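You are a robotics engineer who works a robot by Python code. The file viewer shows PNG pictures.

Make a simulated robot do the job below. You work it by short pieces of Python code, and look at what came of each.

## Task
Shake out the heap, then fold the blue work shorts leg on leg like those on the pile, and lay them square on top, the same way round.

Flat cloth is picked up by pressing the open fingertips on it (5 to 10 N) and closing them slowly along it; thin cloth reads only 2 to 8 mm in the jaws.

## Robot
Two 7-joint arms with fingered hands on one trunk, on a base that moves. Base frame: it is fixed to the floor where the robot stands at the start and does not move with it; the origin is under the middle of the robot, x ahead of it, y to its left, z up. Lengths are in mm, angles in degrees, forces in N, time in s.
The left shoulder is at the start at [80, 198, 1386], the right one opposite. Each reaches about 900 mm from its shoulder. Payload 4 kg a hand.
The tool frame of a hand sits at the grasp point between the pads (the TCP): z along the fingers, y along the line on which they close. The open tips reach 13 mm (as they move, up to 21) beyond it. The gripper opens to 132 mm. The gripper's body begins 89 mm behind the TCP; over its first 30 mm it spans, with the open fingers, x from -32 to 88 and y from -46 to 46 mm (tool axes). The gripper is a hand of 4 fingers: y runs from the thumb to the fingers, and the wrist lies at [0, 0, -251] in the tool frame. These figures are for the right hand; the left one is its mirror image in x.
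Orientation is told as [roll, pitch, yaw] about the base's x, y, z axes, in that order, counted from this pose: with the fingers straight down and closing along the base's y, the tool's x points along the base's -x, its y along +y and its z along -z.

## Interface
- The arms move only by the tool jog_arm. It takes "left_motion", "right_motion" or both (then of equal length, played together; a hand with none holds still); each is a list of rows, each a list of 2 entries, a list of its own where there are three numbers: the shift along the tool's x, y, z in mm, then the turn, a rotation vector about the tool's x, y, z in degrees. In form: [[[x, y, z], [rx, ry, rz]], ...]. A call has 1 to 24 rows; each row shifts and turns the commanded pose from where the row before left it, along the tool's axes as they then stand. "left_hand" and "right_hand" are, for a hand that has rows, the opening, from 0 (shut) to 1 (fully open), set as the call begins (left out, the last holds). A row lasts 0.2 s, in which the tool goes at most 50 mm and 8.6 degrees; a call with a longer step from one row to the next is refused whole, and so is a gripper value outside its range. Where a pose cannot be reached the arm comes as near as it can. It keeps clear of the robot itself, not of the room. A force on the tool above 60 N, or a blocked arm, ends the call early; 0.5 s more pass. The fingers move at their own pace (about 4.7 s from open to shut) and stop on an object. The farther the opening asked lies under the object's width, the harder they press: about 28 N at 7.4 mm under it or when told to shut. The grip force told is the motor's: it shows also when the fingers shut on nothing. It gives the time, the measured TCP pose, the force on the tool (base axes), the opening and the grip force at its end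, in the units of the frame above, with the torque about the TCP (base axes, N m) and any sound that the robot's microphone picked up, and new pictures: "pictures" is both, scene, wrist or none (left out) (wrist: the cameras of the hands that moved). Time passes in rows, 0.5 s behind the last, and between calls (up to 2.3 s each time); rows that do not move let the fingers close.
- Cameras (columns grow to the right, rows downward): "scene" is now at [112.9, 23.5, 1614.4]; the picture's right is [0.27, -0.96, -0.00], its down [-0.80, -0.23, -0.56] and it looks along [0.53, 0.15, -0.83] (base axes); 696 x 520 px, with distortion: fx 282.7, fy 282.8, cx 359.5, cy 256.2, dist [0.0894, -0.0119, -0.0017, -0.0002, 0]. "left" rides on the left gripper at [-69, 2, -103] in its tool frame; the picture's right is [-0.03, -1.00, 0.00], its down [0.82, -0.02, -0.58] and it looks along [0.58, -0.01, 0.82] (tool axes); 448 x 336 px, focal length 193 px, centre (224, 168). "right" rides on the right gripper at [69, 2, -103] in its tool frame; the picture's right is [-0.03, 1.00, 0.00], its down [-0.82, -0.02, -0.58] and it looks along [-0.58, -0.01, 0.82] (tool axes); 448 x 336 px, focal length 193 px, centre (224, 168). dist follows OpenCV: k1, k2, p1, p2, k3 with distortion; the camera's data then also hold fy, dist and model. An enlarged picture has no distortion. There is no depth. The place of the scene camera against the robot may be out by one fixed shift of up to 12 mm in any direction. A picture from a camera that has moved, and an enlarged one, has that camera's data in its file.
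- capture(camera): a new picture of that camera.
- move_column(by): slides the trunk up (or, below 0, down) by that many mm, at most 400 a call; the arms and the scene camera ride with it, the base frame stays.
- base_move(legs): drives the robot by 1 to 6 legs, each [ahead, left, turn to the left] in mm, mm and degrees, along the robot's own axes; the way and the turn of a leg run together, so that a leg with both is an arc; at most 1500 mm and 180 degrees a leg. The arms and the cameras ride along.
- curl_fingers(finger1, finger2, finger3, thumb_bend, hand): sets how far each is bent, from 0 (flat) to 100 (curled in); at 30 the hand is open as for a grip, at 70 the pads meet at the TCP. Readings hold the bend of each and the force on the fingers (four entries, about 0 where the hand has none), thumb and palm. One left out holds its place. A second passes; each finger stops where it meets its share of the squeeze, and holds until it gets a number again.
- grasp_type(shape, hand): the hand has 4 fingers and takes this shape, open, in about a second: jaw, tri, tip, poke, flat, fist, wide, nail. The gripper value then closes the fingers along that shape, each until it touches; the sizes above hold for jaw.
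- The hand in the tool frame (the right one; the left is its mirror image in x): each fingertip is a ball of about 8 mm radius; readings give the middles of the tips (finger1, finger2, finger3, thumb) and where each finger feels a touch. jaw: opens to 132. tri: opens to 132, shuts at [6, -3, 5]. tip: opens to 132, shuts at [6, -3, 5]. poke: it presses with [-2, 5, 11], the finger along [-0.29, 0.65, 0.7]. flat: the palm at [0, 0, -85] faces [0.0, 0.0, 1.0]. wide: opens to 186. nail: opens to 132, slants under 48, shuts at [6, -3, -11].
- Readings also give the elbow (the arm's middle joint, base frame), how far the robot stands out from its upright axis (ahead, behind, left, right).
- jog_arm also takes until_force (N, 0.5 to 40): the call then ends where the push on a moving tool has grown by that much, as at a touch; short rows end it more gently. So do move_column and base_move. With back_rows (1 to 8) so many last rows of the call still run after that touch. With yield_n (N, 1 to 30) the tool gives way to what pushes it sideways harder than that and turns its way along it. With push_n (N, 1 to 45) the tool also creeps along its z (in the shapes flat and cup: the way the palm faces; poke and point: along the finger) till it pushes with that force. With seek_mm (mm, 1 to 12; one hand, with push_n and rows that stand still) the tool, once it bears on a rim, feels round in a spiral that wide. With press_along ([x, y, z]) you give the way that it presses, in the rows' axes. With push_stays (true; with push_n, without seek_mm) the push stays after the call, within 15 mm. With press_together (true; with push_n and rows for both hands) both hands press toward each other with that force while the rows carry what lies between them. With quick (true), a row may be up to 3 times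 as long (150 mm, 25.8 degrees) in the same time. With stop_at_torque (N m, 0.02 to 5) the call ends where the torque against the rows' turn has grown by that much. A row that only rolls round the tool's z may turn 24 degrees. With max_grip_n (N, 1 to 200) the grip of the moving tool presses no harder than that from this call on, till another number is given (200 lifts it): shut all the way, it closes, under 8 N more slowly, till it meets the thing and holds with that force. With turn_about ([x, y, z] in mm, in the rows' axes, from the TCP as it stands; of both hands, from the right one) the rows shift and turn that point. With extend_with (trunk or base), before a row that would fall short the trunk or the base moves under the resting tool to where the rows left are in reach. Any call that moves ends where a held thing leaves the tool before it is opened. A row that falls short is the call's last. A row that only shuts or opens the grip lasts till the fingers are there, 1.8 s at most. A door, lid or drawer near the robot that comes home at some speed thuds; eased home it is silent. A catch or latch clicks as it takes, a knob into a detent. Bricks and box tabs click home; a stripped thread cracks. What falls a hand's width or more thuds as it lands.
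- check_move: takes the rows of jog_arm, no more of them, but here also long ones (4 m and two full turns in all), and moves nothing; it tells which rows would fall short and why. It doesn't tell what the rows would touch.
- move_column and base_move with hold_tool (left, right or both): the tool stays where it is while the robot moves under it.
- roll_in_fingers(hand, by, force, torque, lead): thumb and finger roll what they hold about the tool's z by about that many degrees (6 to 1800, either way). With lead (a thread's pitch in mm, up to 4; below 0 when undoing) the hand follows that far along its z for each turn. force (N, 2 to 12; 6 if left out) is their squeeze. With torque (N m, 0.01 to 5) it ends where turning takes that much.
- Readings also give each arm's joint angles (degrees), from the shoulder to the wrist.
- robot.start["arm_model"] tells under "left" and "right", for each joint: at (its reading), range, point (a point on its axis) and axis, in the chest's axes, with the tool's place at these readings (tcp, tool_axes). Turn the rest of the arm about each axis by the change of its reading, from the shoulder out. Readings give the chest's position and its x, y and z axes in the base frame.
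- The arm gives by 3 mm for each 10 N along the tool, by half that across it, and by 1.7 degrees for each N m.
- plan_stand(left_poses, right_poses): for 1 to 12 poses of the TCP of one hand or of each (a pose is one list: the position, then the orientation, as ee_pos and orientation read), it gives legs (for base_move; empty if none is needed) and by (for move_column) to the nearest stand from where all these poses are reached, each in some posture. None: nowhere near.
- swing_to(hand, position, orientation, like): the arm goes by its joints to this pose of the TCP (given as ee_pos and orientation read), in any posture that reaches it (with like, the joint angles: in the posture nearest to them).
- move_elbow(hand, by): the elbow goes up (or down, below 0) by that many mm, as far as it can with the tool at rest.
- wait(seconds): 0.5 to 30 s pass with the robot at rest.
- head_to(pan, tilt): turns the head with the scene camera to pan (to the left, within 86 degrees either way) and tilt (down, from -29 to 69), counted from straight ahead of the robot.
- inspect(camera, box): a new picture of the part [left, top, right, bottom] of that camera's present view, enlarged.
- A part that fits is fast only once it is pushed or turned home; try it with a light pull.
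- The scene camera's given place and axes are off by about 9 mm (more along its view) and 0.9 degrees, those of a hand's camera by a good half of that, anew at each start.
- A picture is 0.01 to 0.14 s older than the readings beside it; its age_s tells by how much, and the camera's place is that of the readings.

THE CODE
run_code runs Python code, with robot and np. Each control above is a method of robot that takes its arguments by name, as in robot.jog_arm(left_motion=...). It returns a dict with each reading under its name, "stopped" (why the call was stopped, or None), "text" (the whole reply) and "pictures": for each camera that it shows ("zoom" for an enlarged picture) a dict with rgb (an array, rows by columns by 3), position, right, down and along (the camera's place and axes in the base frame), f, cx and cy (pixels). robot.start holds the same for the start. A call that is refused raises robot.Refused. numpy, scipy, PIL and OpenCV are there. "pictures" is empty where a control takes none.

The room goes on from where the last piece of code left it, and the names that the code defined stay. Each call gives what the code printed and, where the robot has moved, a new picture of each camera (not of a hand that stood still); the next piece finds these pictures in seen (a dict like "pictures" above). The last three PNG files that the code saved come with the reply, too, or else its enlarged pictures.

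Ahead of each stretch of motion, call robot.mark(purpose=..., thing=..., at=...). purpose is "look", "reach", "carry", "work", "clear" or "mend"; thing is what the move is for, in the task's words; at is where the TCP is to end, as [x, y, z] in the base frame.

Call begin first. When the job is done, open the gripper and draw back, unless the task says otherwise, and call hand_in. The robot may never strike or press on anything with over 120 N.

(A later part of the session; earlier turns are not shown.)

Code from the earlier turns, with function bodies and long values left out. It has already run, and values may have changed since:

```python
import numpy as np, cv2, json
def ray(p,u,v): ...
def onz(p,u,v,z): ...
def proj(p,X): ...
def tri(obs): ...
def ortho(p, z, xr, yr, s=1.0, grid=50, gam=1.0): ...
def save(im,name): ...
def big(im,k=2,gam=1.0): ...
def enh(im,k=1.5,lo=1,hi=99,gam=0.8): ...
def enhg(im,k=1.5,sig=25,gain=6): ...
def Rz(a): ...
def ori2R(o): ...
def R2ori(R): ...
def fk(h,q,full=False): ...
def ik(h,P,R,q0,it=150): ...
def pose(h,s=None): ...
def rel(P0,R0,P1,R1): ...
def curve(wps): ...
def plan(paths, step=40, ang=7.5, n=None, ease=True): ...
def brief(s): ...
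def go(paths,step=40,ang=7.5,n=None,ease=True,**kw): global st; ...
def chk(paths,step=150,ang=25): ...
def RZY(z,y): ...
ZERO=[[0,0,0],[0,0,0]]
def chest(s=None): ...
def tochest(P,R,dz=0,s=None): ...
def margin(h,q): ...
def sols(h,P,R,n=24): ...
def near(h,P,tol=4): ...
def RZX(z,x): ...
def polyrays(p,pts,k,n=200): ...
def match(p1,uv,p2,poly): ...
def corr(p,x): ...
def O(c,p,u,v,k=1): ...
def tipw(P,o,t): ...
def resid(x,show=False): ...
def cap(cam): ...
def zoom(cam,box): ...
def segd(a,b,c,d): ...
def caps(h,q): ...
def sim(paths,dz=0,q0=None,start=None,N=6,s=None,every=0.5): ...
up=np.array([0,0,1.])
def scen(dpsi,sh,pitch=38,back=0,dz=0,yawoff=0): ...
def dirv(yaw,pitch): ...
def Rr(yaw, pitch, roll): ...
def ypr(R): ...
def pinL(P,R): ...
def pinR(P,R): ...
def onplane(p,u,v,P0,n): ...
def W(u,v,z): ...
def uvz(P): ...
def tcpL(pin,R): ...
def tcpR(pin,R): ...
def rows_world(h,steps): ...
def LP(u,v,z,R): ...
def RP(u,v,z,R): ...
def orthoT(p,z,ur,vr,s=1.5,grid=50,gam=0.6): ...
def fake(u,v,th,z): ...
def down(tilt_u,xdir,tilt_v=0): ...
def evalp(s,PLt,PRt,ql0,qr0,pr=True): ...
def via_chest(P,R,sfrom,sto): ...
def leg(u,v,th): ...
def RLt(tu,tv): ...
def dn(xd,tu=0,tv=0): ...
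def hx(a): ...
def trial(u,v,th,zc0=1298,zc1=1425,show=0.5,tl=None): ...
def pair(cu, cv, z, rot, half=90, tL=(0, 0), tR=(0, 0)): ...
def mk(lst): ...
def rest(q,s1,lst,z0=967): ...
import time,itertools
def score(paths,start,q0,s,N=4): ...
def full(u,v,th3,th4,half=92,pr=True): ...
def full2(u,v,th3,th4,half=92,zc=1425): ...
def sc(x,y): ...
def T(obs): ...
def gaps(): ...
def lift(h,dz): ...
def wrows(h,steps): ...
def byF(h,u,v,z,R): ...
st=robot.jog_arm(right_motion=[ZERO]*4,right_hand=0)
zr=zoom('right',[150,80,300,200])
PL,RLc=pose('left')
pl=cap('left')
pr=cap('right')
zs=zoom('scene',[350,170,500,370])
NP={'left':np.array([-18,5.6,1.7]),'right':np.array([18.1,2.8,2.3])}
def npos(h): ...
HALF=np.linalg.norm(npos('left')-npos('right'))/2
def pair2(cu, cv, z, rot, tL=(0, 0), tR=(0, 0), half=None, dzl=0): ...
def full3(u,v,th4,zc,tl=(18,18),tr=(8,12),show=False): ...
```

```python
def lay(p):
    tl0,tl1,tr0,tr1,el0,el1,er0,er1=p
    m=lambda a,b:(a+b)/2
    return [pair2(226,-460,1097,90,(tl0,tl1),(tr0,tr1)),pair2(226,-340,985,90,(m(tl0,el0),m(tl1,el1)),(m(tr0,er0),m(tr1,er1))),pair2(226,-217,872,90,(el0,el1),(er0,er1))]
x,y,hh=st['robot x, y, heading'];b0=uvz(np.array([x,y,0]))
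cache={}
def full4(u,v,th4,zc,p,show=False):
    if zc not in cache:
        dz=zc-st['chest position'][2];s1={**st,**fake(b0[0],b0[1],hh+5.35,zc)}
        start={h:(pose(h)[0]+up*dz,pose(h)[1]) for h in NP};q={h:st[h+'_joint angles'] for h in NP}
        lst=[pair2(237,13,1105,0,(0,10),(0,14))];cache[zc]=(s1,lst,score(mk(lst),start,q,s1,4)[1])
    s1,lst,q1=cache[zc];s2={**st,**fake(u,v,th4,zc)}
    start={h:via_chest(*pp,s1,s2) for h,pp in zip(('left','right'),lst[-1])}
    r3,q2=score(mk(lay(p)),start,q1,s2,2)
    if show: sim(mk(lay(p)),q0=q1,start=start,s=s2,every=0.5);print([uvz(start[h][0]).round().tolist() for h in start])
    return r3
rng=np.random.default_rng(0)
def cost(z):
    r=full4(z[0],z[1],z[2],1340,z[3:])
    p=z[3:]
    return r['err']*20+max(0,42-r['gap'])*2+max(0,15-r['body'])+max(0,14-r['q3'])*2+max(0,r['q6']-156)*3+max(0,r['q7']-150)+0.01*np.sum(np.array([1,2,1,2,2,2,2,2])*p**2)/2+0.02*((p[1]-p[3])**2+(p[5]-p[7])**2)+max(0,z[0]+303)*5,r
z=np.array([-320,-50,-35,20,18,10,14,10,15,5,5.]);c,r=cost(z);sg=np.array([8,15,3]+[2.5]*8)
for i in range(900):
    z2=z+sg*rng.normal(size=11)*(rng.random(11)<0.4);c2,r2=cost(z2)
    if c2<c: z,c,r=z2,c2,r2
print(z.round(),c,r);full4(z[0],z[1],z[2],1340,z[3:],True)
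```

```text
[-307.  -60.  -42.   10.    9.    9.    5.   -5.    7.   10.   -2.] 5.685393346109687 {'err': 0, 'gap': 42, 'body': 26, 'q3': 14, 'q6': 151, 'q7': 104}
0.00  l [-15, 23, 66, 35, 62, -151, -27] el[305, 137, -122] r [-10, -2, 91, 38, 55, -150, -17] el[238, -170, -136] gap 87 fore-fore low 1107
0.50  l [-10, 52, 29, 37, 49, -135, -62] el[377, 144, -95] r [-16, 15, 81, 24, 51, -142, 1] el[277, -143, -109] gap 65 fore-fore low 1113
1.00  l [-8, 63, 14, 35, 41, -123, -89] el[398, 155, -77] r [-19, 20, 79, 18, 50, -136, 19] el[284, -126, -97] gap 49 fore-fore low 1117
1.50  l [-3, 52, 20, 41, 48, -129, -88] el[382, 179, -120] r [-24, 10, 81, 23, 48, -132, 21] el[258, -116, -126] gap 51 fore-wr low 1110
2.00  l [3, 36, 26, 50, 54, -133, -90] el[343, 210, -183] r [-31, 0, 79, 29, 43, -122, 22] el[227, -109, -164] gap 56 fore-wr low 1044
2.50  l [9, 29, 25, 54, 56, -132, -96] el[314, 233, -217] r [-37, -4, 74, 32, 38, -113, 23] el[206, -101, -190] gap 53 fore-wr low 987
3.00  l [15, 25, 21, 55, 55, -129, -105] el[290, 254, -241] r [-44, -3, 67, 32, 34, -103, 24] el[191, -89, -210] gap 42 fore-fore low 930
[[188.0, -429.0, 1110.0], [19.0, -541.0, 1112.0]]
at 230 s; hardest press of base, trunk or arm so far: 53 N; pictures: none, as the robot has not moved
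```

```python
def full5(u,v,th4,zc,p,show=False,zh=1120):
    dz=zc-st['chest position'][2];s1={**st,**fake(b0[0],b0[1],hh+5.35,zc)};s2={**st,**fake(u,v,th4,zc)}
    start={h:(pose(h)[0]+up*dz,pose(h)[1]) for h in NP};q={h:st[h+'_joint angles'] for h in NP}
    top=pair2(226,-462,zh,90,p[0:2],p[2:4]);pre=tuple(via_chest(*t,s2,s1) for t in top)
    lst=[pair2(239,18,1015,0,(0,6),(0,9)),pre]
    r2,q1=score(mk(lst),start,q,s1,4)
    r3,q2=score(mk(lay(p)),{'left':top[0],'right':top[1]},q1,s2,2)
    if show:
        print([uvz(t[0]).round().tolist() for t in pre]);sim(mk(lst),q0=q,start=start,s=s1,every=0.5);sim(mk(lay(p)),q0=q1,start={'left':top[0],'right':top[1]},s=s2,every=1)
    return r2,r3,lst
p=np.array([13,10,10,8,0,8,9,0.])
for u,v,th4,zc in itertools.product((-310,),(-45,-65),(-37,-42),(1296,1340)): print(u,v,th4,zc,full5(u,v,th4,zc,p)[:2])
_=full5(-310,-55,-41,1296,p,True)
```

```text
-310 -45 -37 1296 ({'err': 0, 'gap': 39, 'body': 71, 'q3': -2, 'q6': 148, 'q7': 94}, {'err': 0, 'gap': 39, 'body': 29, 'q3': -2, 'q6': 144, 'q7': 100})
-310 -45 -37 1340 ({'err': 0, 'gap': 39, 'body': 71, 'q3': 3, 'q6': 141, 'q7': 95}, {'err': 0, 'gap': 37, 'body': 26, 'q3': 3, 'q6': 139, 'q7': 108})
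-310 -45 -42 1296 ({'err': 0, 'gap': 41, 'body': 71, 'q3': 11, 'q6': 149, 'q7': 88}, {'err': 0, 'gap': 35, 'body': 32, 'q3': 11, 'q6': 141, 'q7': 99})
-310 -45 -42 1340 ({'err': 0, 'gap': 41, 'body': 71, 'q3': 14, 'q6': 141, 'q7': 91}, {'err': 0, 'gap': 33, 'body': 32, 'q3': 14, 'q6': 137, 'q7': 107})
-310 -65 -37 1296 ({'err': 0, 'gap': 40, 'body': 71, 'q3': 10, 'q6': 149, 'q7': 89}, {'err': 0, 'gap': 32, 'body': 31, 'q3': 10, 'q6': 145, 'q7': 100})
-310 -65 -37 1340 ({'err': 0, 'gap': 39, 'body': 71, 'q3': 13, 'q6': 141, 'q7': 92}, {'err': 0, 'gap': 30, 'body': 23, 'q3': 13, 'q6': 140, 'q7': 109})
-310 -65 -42 1296 ({'err': 0, 'gap': 38, 'body': 71, 'q3': 19, 'q6': 149, 'q7': 85}, {'err': 0, 'gap': 28, 'body': 33, 'q3': 19, 'q6': 142, 'q7': 100})
-310 -65 -42 1340 ({'err': 0, 'gap': 39, 'body': 71, 'q3': 21, 'q6': 141, 'q7': 88}, {'err': 0, 'gap': 27, 'body': 28, 'q3': 20, 'q6': 138, 'q7': 108})
[[385.0, 195.0, 1126.0], [271.0, 28.0, 1125.0]]
0.00  l [-14, 27, 38, 38, 49, -128, -44] el[315, 140, -188] r [-8, -3, 66, 44, 43, -126, -34] el[236, -177, -212] gap 101 fore-fore low 948
0.50  l [-14, 24, 49, 38, 54, -139, -37] el[311, 139, -166] r [-8, -3, 76, 42, 49, -137, -26] el[240, -174, -182] gap 94 fore-fore low 1015
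1.00  l [-14, 24, 58, 35, 59, -146, -32] el[312, 138, -138] r [-9, 0, 84, 36, 54, -146, -20] el[247, -171, -149] gap 87 fore-fore low 1063
1.50  l [-13, 38, 48, 37, 56, -147, -51] el[345, 135, -109] r [-12, 9, 90, 24, 56, -146, 2] el[261, -159, -105] gap 71 fore-fore low 1065
2.00  l [-10, 71, 13, 33, 41, -126, -87] el[404, 142, -35] r [-19, 27, 83, 12, 52, -142, 23] el[288, -126, -59] gap 40 fore-wr low 1081
0.00  l [-10, 71, 13, 33, 41, -126, -87] el[404, 142, -35] r [-19, 27, 83, 13, 52, -142, 23] el[288, -126, -59] gap 40 fore-wr low 1081
1.00  l [-9, 67, 14, 35, 40, -125, -88] el[401, 144, -54] r [-19, 23, 83, 16, 50, -140, 21] el[284, -127, -75] gap 40 fore-wr low 1076
2.00  l [1, 36, 29, 53, 55, -137, -87] el[346, 200, -172] r [-31, 2, 85, 26, 43, -128, 25] el[229, -108, -142] gap 44 fore-wr low 1045
3.00  l [13, 21, 27, 62, 58, -135, -99] el[284, 244, -241] r [-44, -4, 74, 29, 35, -111, 29] el[194, -87, -190] gap 32 fore-wr low 931
at 230 s; hardest press of base, trunk or arm so far: 53 N; pictures: none, as the robot has not moved
```

```python
p=np.array([12,10,11,8,-2,8,10,0.])
r2,r3,lst=full5(-310,-55,-41,1296,p);print(r2,r3)
robot.mark(purpose='carry',thing='blue work shorts',at=lst[-1][1][0].round().tolist())
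go(mk(lst),step=22,ang=5);gaps();print(np.linalg.norm(npos('left')-npos('right')))
pl=cap('left'); pr=cap('right');ps=cap('scene')
save(np.hstack([enh(pl['rgb'],2),enh(pr['rgb'],2)]),'z1.png');save(enh(ps['rgb'][60:400,280:620],3),'z0.png')
```

```text
{'err': 0, 'gap': 46, 'body': 71, 'q3': 12, 'q6': 149, 'q7': 87} {'err': 0, 'gap': 37, 'body': 29, 'q3': 12, 'q6': 142, 'q7': 99}
t 234.9 stopped None chest z 1292.3 base [130.0, -62.1, 9.3]
left [865.6, 159.2, 1125.2] [-12.0, 9.5, 138.3] F [0.8, -0.3, -1.4] w 9.6 grip 28.2 [0.1, 0.0, 0.0, 0.0, 0.1, 0.0] q [-9.5, 71.8, 14.7, 30.3, 42.1, -126.9, -86.5]
right [735.5, 2.0, 1125.0] [9.5, -9.5, -31.2] F [-2.1, 1.4, -3.2] w 7.1 grip 28.3 [0.1, 0.0, 0.1, 0.0, 0.0, 0.1] q [-18.5, 24.7, 85.0, 14.4, 53.6, -144.0, 23.8]
["left joints allow a turn about the tool's z of: [80.0, -260.0]", "right joints allow a turn about the tool's z of: [150.0, -210.0]", 'hardest press of base, trunk or arm so far: 53 N', 'stops so far: 3']
left [[-18.2, 14.2, 2.2], [17.7, 21.7, 3.8], [18.2, 6.2, 0.9], [-18.7, -3.2, 1.0]] 17.4 15.8 [ 385.4  196.  1125.2]
right [[17.7, 10.5, 1.2], [-17.8, 16.5, 3.5], [-18.0, 1.3, 3.4], [18.6, -4.9, 3.4]] 15.6 15.2 [ 270.5   27.3 1125. ]
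199.025003224184
at 235 s; hardest press of base, trunk or arm so far: 53 N; pictures: scene, right, left, z1.png, z0.png
```

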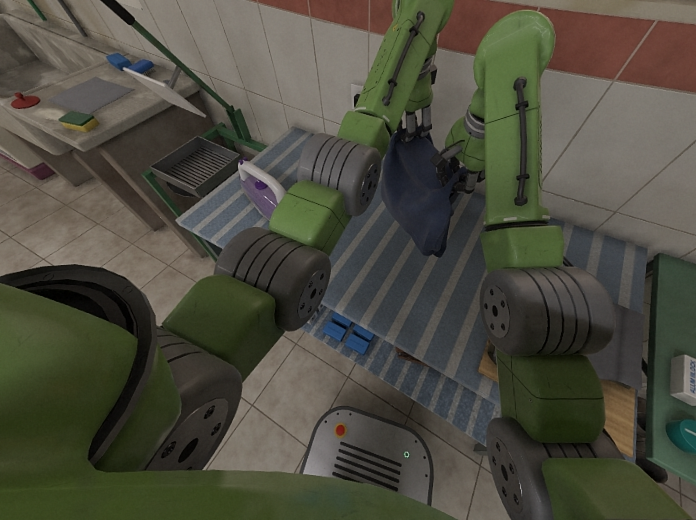

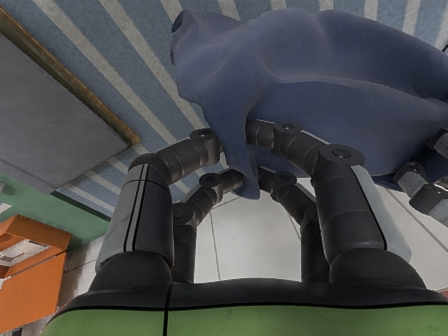

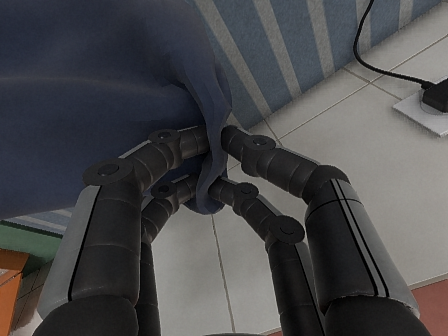

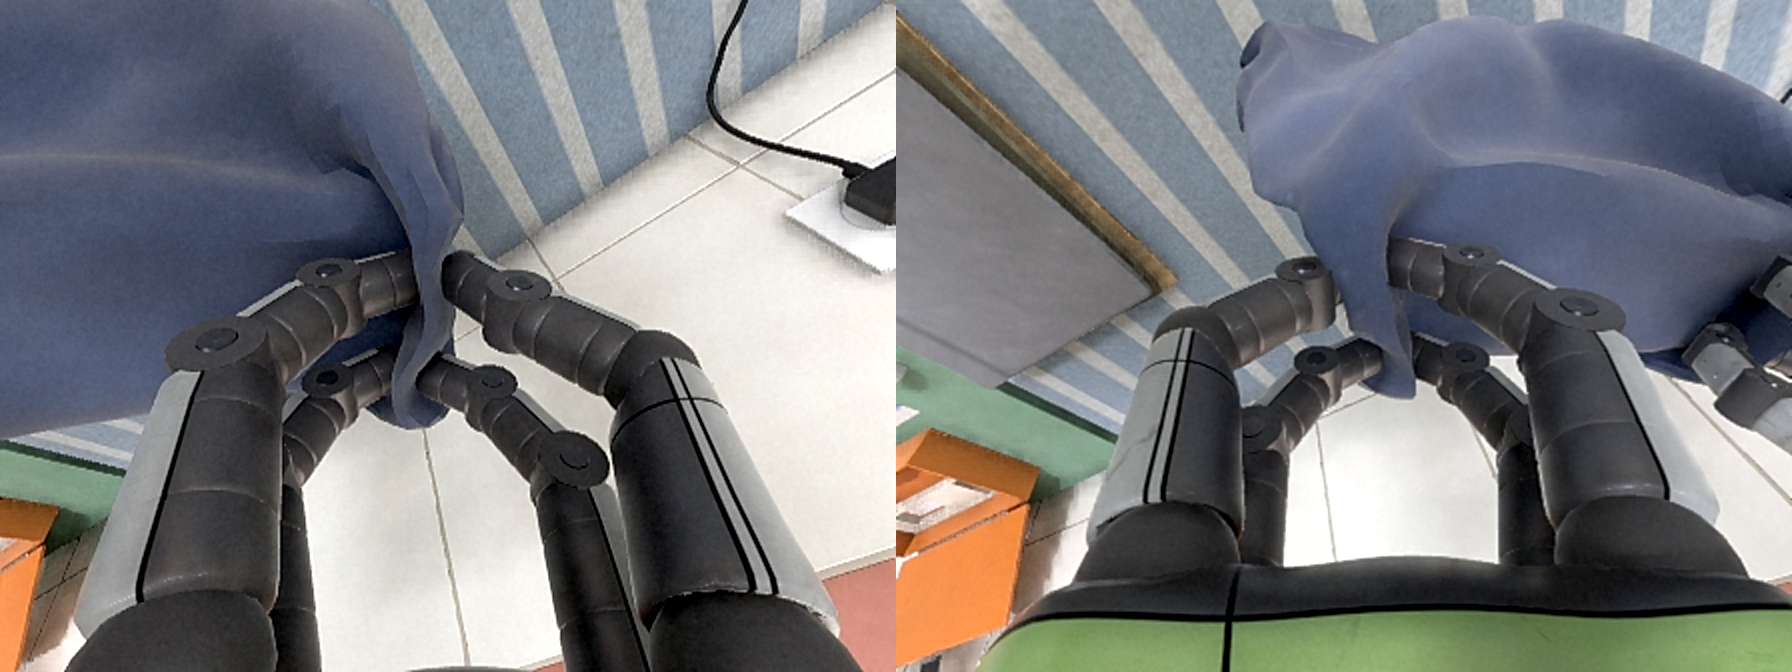

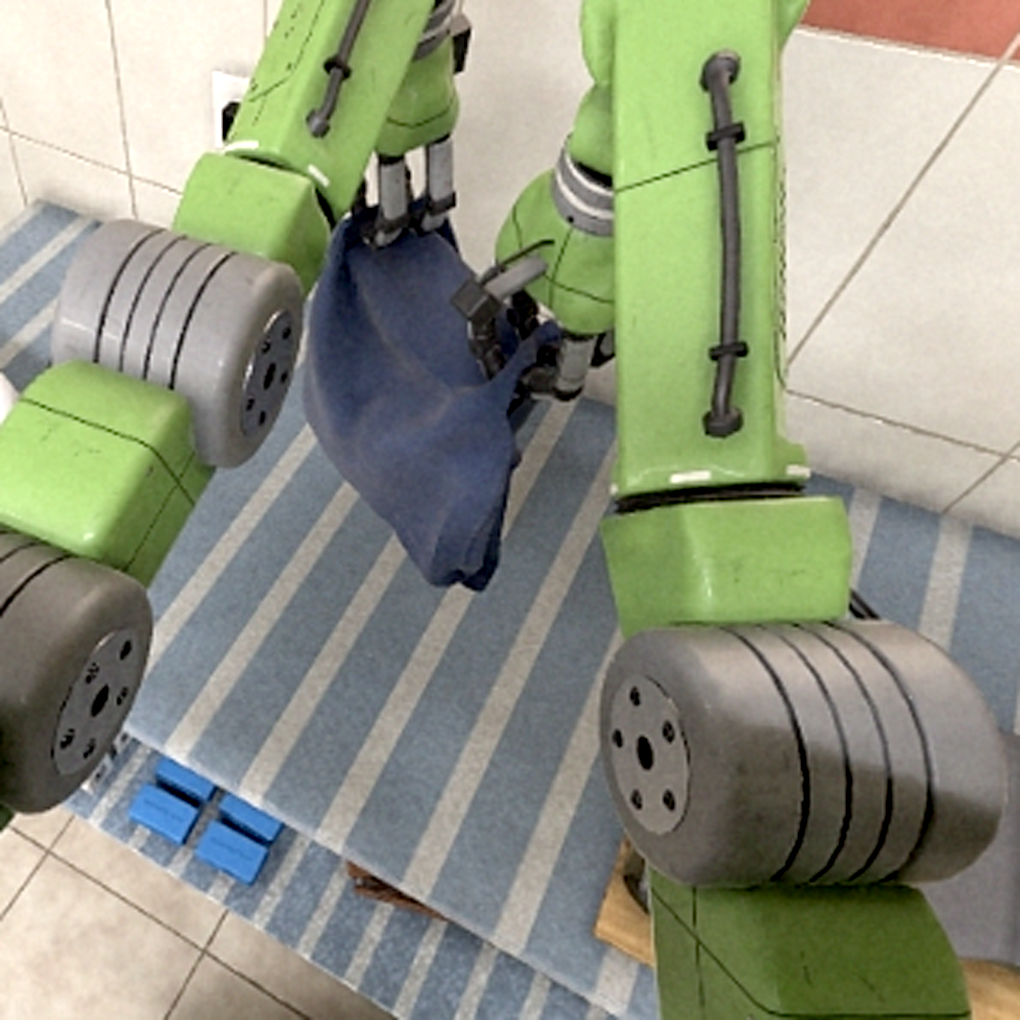

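```python
zs=zoom('scene',[365,120,485,270]);save(enh(zs['rgb'],1.5),'z0.png')
zr=zoom('right',[140,0,330,140]);save(enh(zr['rgb'],1.5),'z1.png')
def rs(p,x,y): return (p,x,y)
X,e=tri([(ps,280+440/3,60+585/3),(pr,(1262-896)/2,22/2)]);print(uvz(X).round(),e)
X,e=tri([(ps,280+482/3,60+588/3),(pr,(1243-896)/2,70/2)]);print(uvz(X).round(),e)
print({h:uvz(npos(h)).round(1) for h in NP})
```

```text
[208.  31. 932.] [2.9824162715536016, 2.9824162715535905]
[224.   4. 928.] [7.139455526901211, 7.139455526901232]
{'left': array([ 368.4,  202.1, 1119.4]), 'right': array([ 256.1,   37.8, 1120.2])}
at 236 s; hardest press of base, trunk or arm so far: 53 N; pictures: z0.png, z1.png
```

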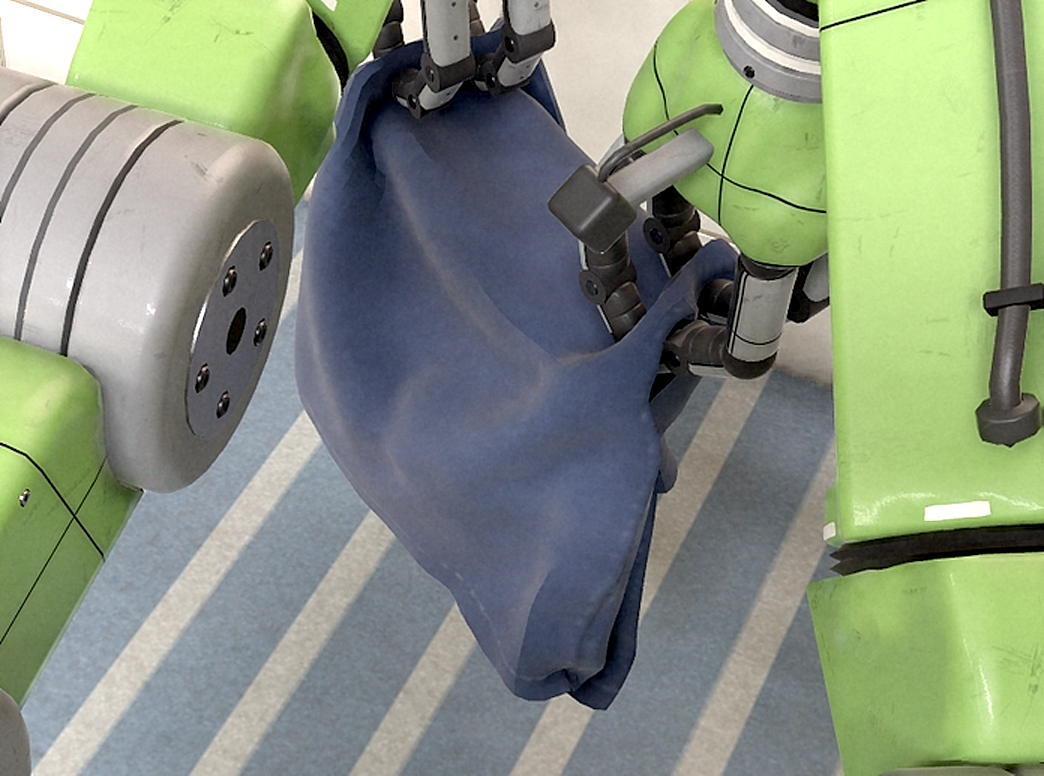

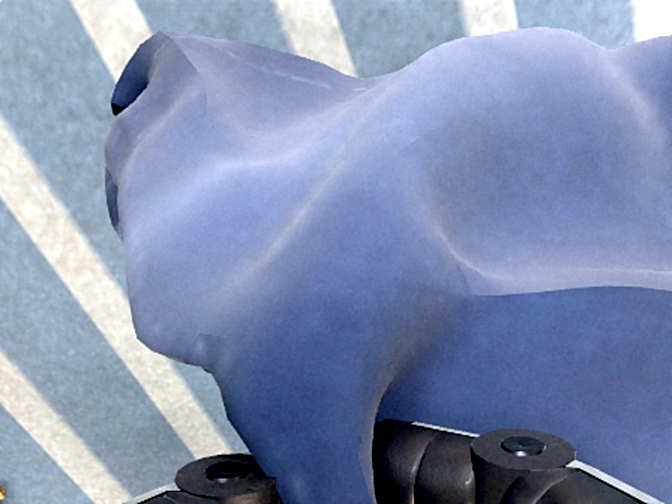

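```python
L=leg(-310,-55,-41);print(L)
robot.mark(purpose='carry',thing='blue work shorts (onto the pile)',at=W(127,-480,1125).round().tolist())
st=robot.base_move(legs=[L]);brief(st);gaps()
x,y,hh=st['robot x, y, heading'];print(uvz(np.array([x,y,0])),hh+5.35,{h:uvz(npos(h)).round(1) for h in NP})
pl=cap('left'); pr=cap('right');ps=cap('scene')
save(np.hstack([enh(pl['rgb'],2),enh(pr['rgb'],2)]),'z1.png');save(enh(ps['rgb'][60:400,250:590],3),'z0.png')
```

```text
[7.574080818933832, 42.307254775125976, -55.650000000000006]
t 239.7 stopped None chest z 1292.3 base [152.3, -24.2, -46.6]
left [746.0, -507.8, 1125.4] [-12.0, 9.4, 82.6] F [-1.5, -1.1, -2.6] w 9.3 grip 28.5 [0.0, 0.0, 0.0, 0.1, 0.1, 0.1] q [-9.6, 71.8, 14.8, 30.2, 42.1, -126.9, -86.5]
right [543.0, -488.6, 1124.9] [9.5, -9.5, -86.9] F [0.6, 0.4, -2.9] w 7.1 grip 27.7 [0.1, 0.0, 0.0, 0.1, 0.0, 0.1] q [-18.5, 24.7, 85.0, 14.5, 53.6, -144.0, 23.8]
['hardest press of base, trunk or arm so far: 53 N', 'stops so far: 3']
left [[-18.2, 14.2, 2.2], [17.9, 20.8, 3.7], [18.2, 6.2, 0.9], [-18.9, -1.9, 1.0]] 16.2 14.9 [ 328.5 -479.3 1125.4]
right [[17.7, 10.5, 1.2], [-17.8, 16.5, 3.5], [-18.6, 2.2, 4.4], [17.7, -4.5, 3.0]] 15.1 14.4 [ 124.6 -479.1 1124.9]
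[-307.68749152  -53.12002975    0.        ] -41.25 {'left': array([ 324. , -461.8, 1119.7]), 'right': array([ 125.1, -461.2, 1120.1])}
at 240 s; hardest press of base, trunk or arm so far: 53 N; pictures: scene, right, left, z1.png, z0.png
```

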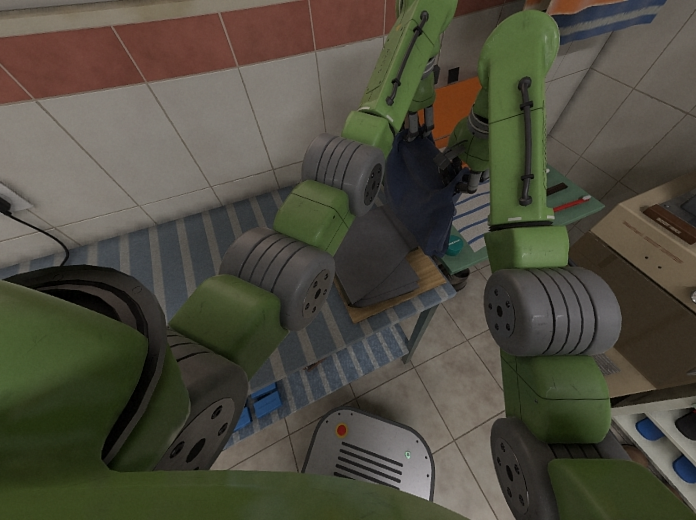

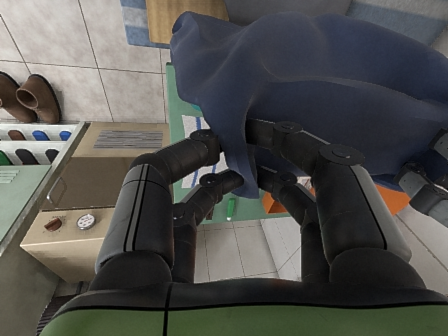

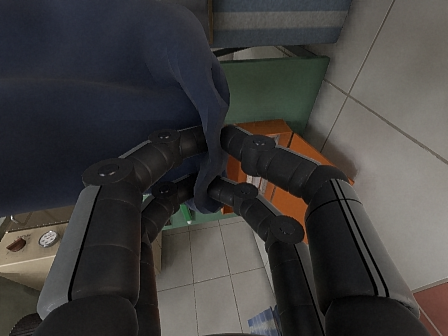

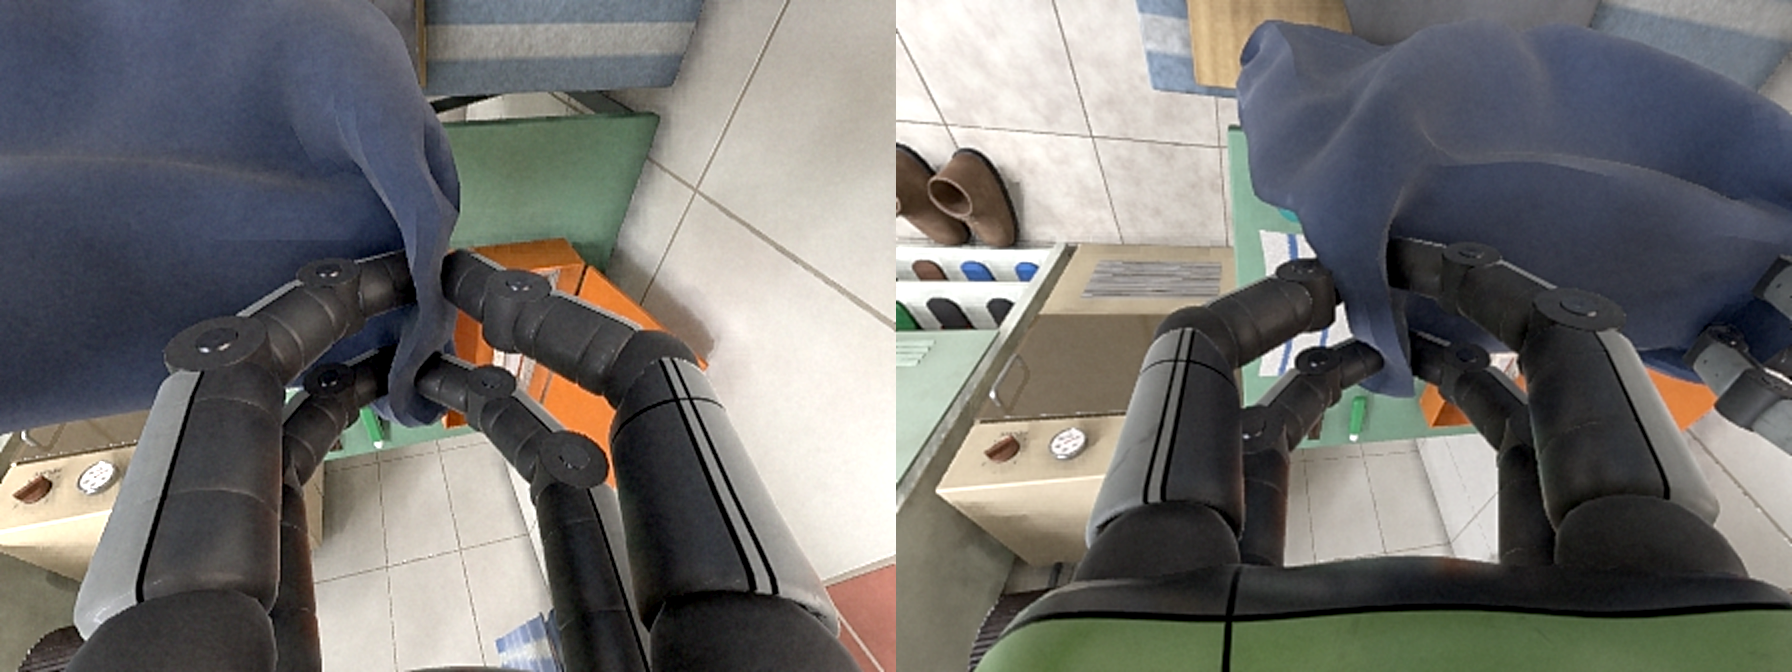

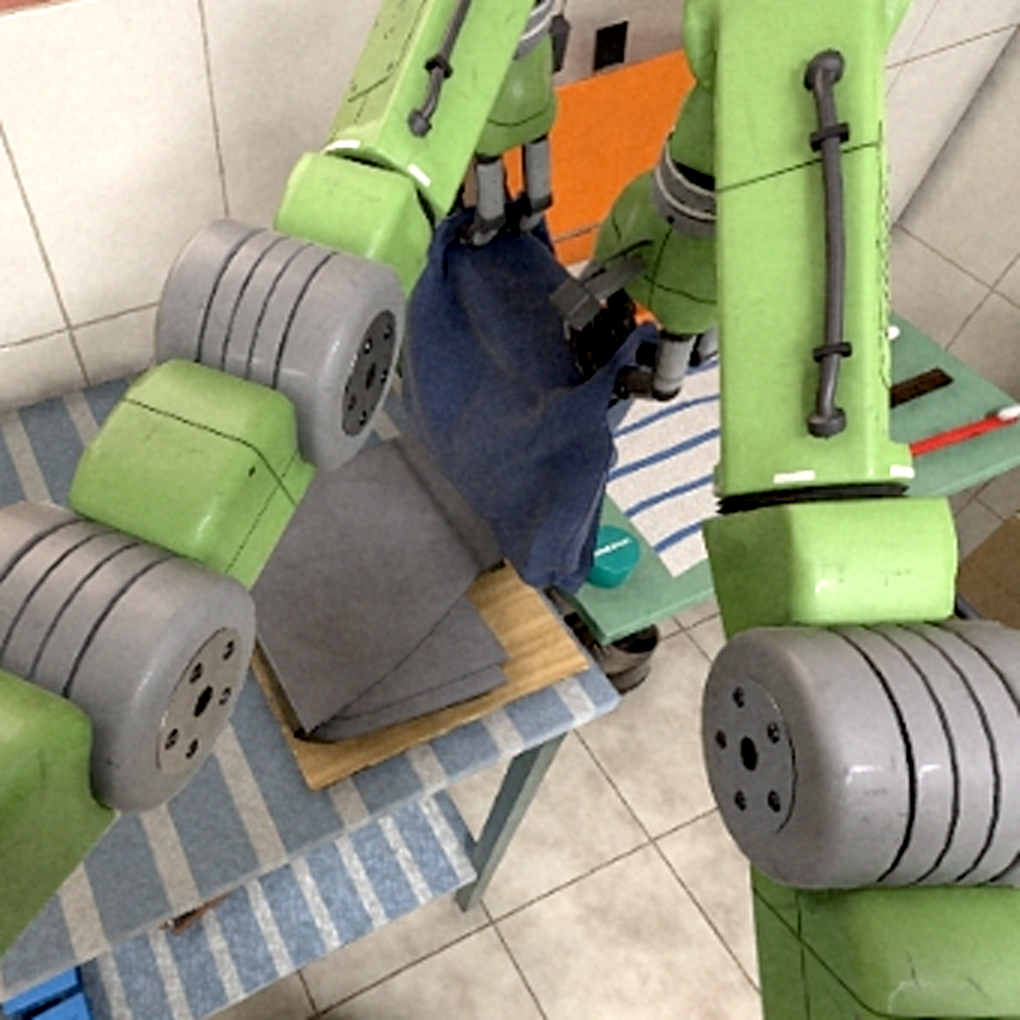

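```python
def tl(k):
    a=p[0:2]*(1-k)+p[4:6]*k;b=p[2:4]*(1-k)+p[6:8]*k;return tuple(a),tuple(b)
way=[(-455,1080,0),(-418,1042,.15),(-320,992,.45),(-252,930,.8),(-219,876,1)]
lst=[pair2(225,v,z,90,*tl(k),half=101) for v,z,k in way]
q=sim(mk(lst),every=1)
robot.mark(purpose='carry',thing='blue work shorts (onto the pile)',at=lst[-1][1][0].round().tolist())
go(mk(lst[:3]),step=20,ang=4);gaps();print({h:uvz(npos(h)).round(1) for h in NP})
pl=cap('left'); pr=cap('right');ps=cap('scene');zs=zoom('scene',[320,150,480,330])
save(np.hstack([enh(pl['rgb'],2),enh(pr['rgb'],2)]),'z1.png');save(enh(zs['rgb'],1.5),'z0.png')
```

```text
0.00  l [-10, 72, 14, 30, 42, -126, -87] el[404, 143, -25] r [-19, 25, 85, 15, 53, -144, 24] el[284, -129, -62] gap 47 fore-wr low 1075
1.00  l [-9, 65, 16, 35, 41, -125, -88] el[399, 147, -61] r [-19, 17, 84, 21, 50, -139, 21] el[275, -130, -92] gap 49 fore-wr low 1067
2.00  l [-6, 53, 23, 41, 46, -130, -87] el[383, 165, -106] r [-23, 9, 85, 25, 48, -136, 22] el[256, -124, -116] gap 51 fore-wr low 1062
3.00  l [2, 33, 36, 52, 59, -142, -85] el[339, 208, -168] r [-33, -2, 87, 29, 44, -131, 29] el[217, -107, -144] gap 44 fore-cam low 1054
4.00  l [9, 24, 36, 56, 63, -142, -90] el[307, 235, -206] r [-40, -6, 82, 32, 40, -121, 31] el[196, -98, -172] gap 40 fore-cam low 991
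5.00  l [13, 22, 30, 57, 60, -137, -98] el[291, 246, -230] r [-43, -6, 75, 33, 36, -112, 29] el[188, -94, -194] gap 40 fore-wr low 936
t 242.9 stopped None chest z 1292.3 base [152.4, -24.2, -46.6]
left [761.5, -366.2, 996.9] [-6.0, 9.1, 83.8] F [0.5, -1.2, -1.2] w 9.3 grip 27.8 [0.0, 0.0, 0.0, 0.0, 0.1, 0.0] q [2.2, 31.5, 38.0, 50.5, 58.5, -141.2, -85.2]
right [555.2, -347.7, 995.7] [9.7, -6.2, -86.2] F [1.3, -0.9, -1.5] w 7.1 grip 27.8 [0.0, 0.0, 0.0, 0.0, 0.0, 0.1] q [-33.3, -2.0, 88.7, 27.6, 43.4, -129.4, 28.3]
["left joints allow a turn about the tool's z of: [90.0, -270.0]", "right joints allow a turn about the tool's z of: [140.0, -220.0]", 'hardest press of base, trunk or arm so far: 53 N', 'stops so far: 3']
left [[-18.2, 14.2, 2.2], [18.8, 21.8, 4.3], [18.2, 6.2, 0.9], [-18.9, -1.9, 1.0]] 16.2 16.0 [ 330.7 -336.8  996.9]
right [[17.7, 10.5, 1.2], [-17.8, 16.5, 3.5], [-18.6, 2.2, 4.4], [17.7, -4.5, 3.0]] 15.1 14.4 [ 123.6 -337.6  995.7]
{'left': array([ 325.6, -319.3,  991.8]), 'right': array([ 123.9, -319.6,  992. ])}
at 243 s; hardest press of base, trunk or arm so far: 53 N; pictures: scene, right, left, z1.png, z0.png
```

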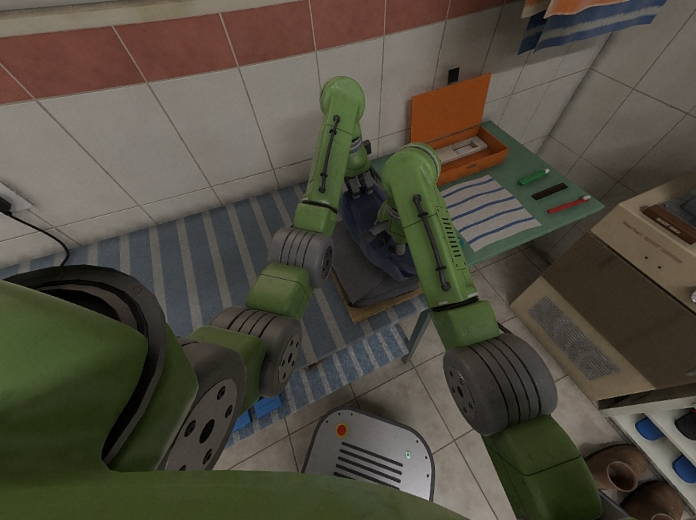

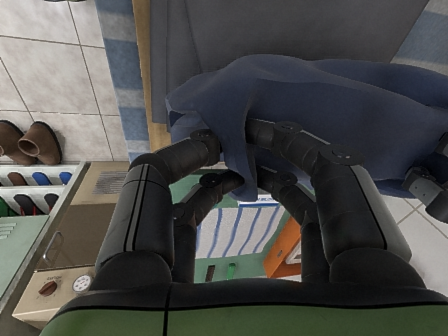

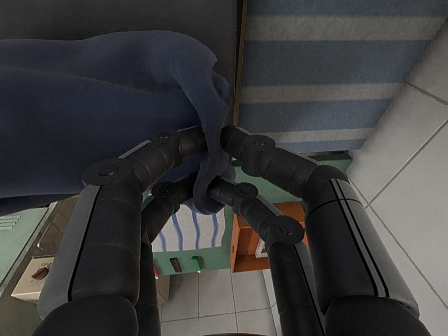

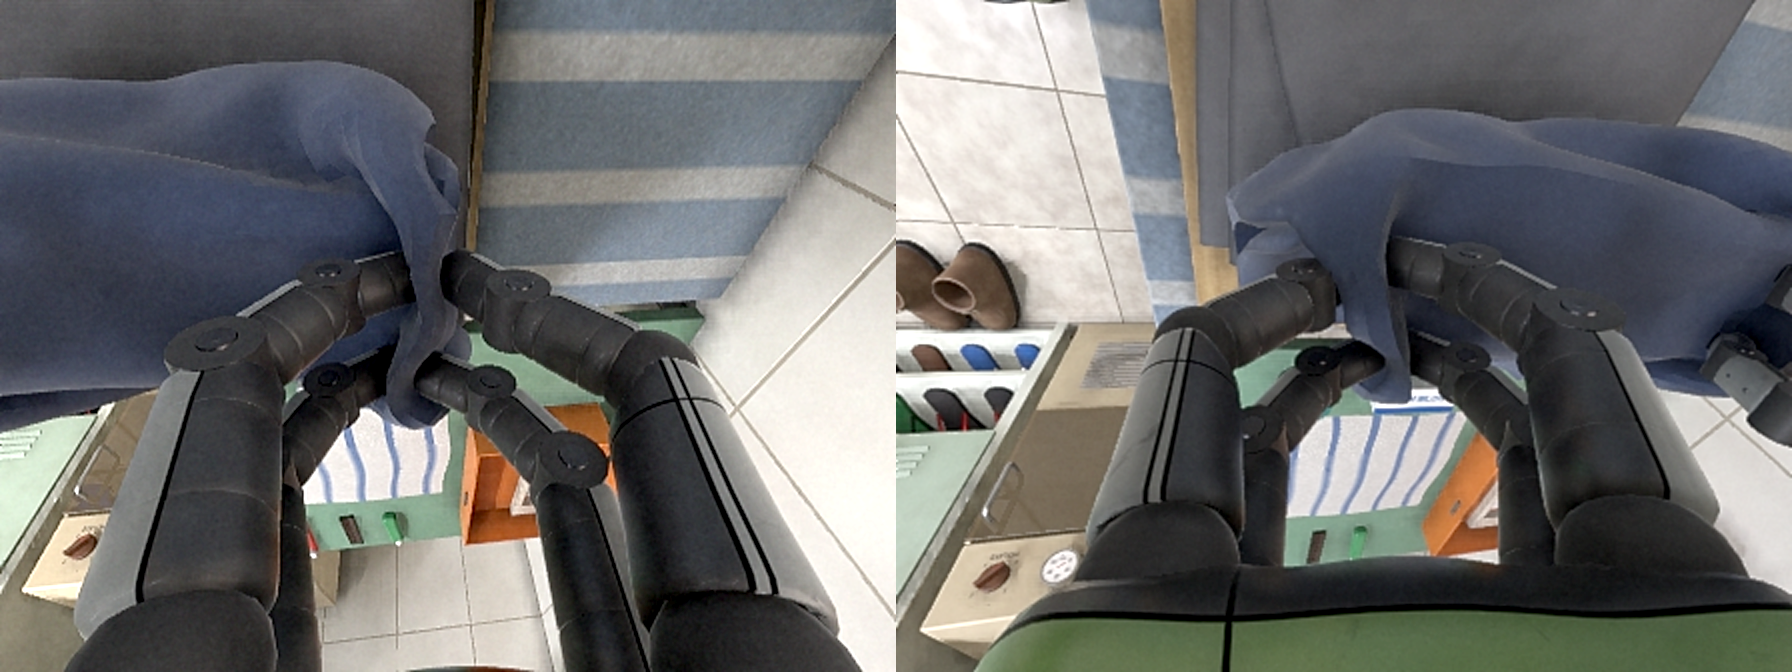

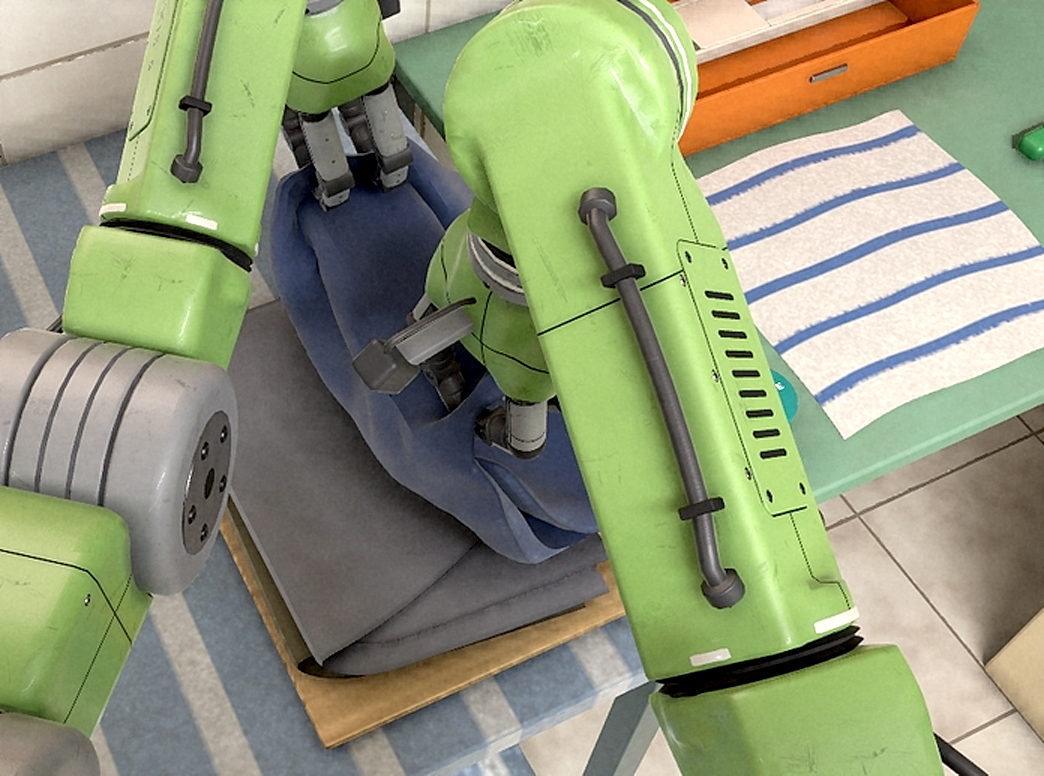

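```python
lst2=[pair2(225,v,z,90,*tl(k),half=101) for v,z,k in [(-262,940,.75),(-236,903,.92)]]
go(mk(lst2),step=18,ang=4);gaps();print({h:uvz(npos(h)).round(1) for h in NP},st['right_elbow'])
pl=cap('left'); pr=cap('right');ps=cap('scene');zs=zoom('scene',[300,160,470,340])
save(np.hstack([enh(pl['rgb'],2),enh(pr['rgb'],2)]),'z1.png');save(enh(zs['rgb'],1.5),'z0.png')
```

```text
t 245.8 stopped None chest z 1292.3 base [152.4, -24.2, -46.6]
left [770.4, -284.8, 907.0] [0.9, 8.3, 84.7] F [0.5, 0.3, -0.8] w 9.3 grip 28.0 [0.1, 0.0, 0.0, 0.1, 0.1, 0.0] q [11.1, 22.3, 35.5, 53.9, 60.8, -138.3, -94.6]
right [563.4, -264.9, 905.9] [9.5, -2.2, -85.9] F [0.5, 1.2, -0.6] w 7.1 grip 28.2 [0.2, 0.1, 0.1, 0.2, 0.0, 0.0] q [-41.6, -6.5, 80.7, 30.1, 37.8, -115.8, 29.4]
["left joints allow a turn about the tool's z of: [80.0, -280.0]", "right joints allow a turn about the tool's z of: [150.0, -210.0]", 'hardest press of base, trunk or arm so far: 53 N', 'stops so far: 3']
left [[-18.2, 14.2, 2.2], [18.8, 21.8, 4.3], [18.2, 6.2, 0.9], [-18.9, -1.9, 1.0]] 16.2 16.0 [ 332. -255.  907.]
right [[17.7, 10.5, 1.2], [-17.8, 16.5, 3.5], [-18.6, 2.2, 4.4], [17.7, -4.5, 3.0]] 15.1 14.4 [ 124.1 -254.4  905.9]
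{'left': array([ 326.4, -237.4,  902.8]), 'right': array([ 124.2, -236.2,  903.4])} [215.0, -231.0, 1115.0]
at 246 s; hardest press of base, trunk or arm so far: 53 N; pictures: scene, right, left, z1.png, z0.png
```

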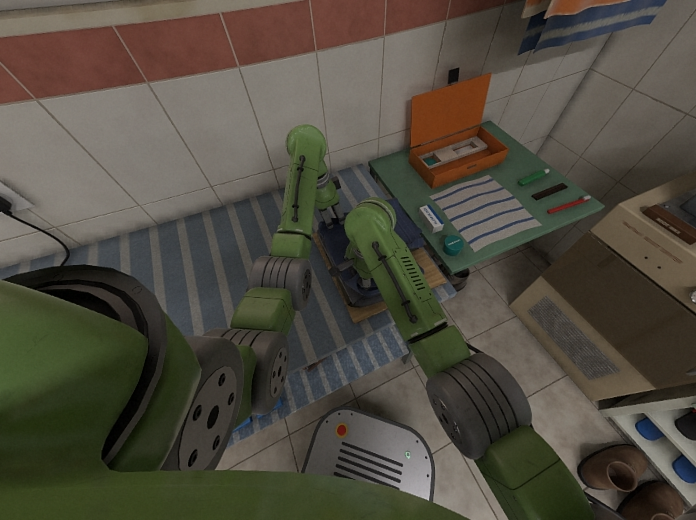

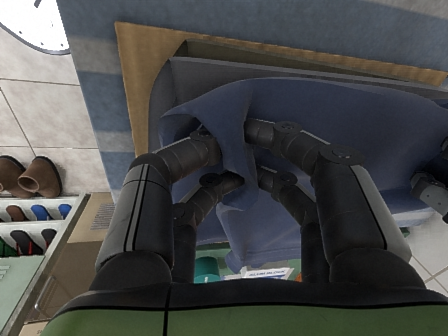

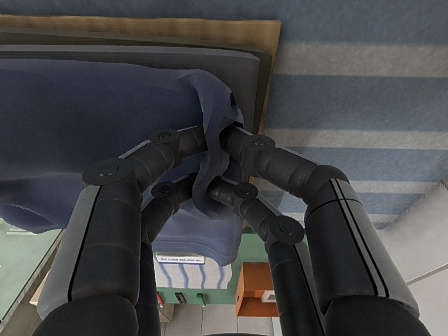

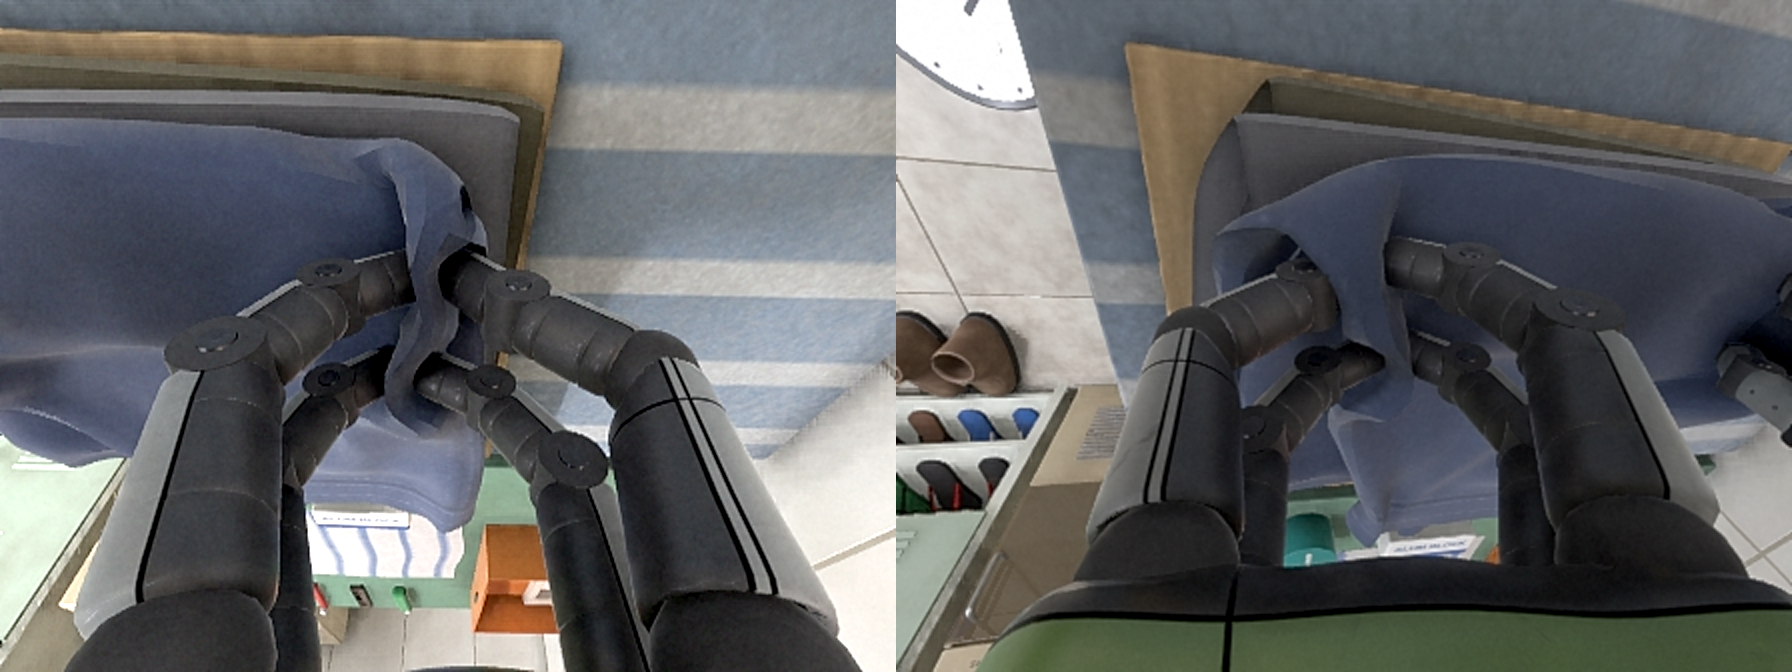

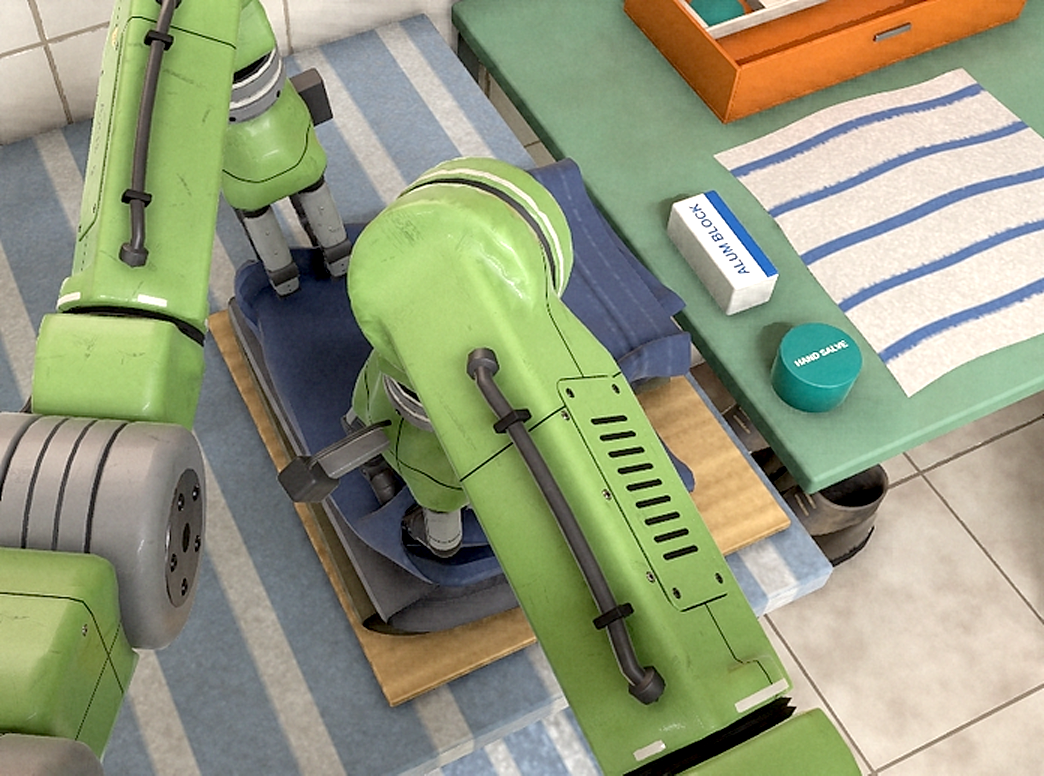

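```python
a=orthoT(zs,866,(20,400),(-540,-160),1.6);b=orthoT(pl,866,(20,400),(-540,-160),1.6);c=orthoT(pr,866,(20,400),(-540,-160),1.6)
save(np.hstack([a,b,c]),'o1.png')
for z in(865,880,895):
    print(z,[uvz(onz(pl,x/2,y/2,z)).round().tolist() for x,y in[(20,118),(240,126),(400,140)]],[uvz(onz(pr,(x-896)/2,y/2,z)).round().tolist() for x,y in[(1420,156),(1600,172),(1220,238)]])
print(uvz(pl['position']),uvz(pr['position']))
```

```text
865 [[193.0, -207.0, 865.0], [262.0, -208.0, 865.0], [313.0, -212.0, 865.0]] [[148.0, -210.0, 865.0], [227.0, -208.0, 865.0], [75.0, -248.0, 865.0]]
880 [[209.0, -203.0, 880.0], [270.0, -204.0, 880.0], [315.0, -207.0, 880.0]] [[142.0, -208.0, 880.0], [213.0, -206.0, 880.0], [76.0, -241.0, 880.0]]
895 [[224.0, -199.0, 895.0], [277.0, -200.0, 895.0], [317.0, -202.0, 895.0]] [[136.0, -205.0, 895.0], [200.0, -204.0, 895.0], [78.0, -235.0, 895.0]]
[ 329.38065774 -171.21439647  998.99081864] [  89.51666647 -184.17107147 1013.65393481]
at 246 s; hardest press of base, trunk or arm so far: 53 N; pictures: o1.png
```

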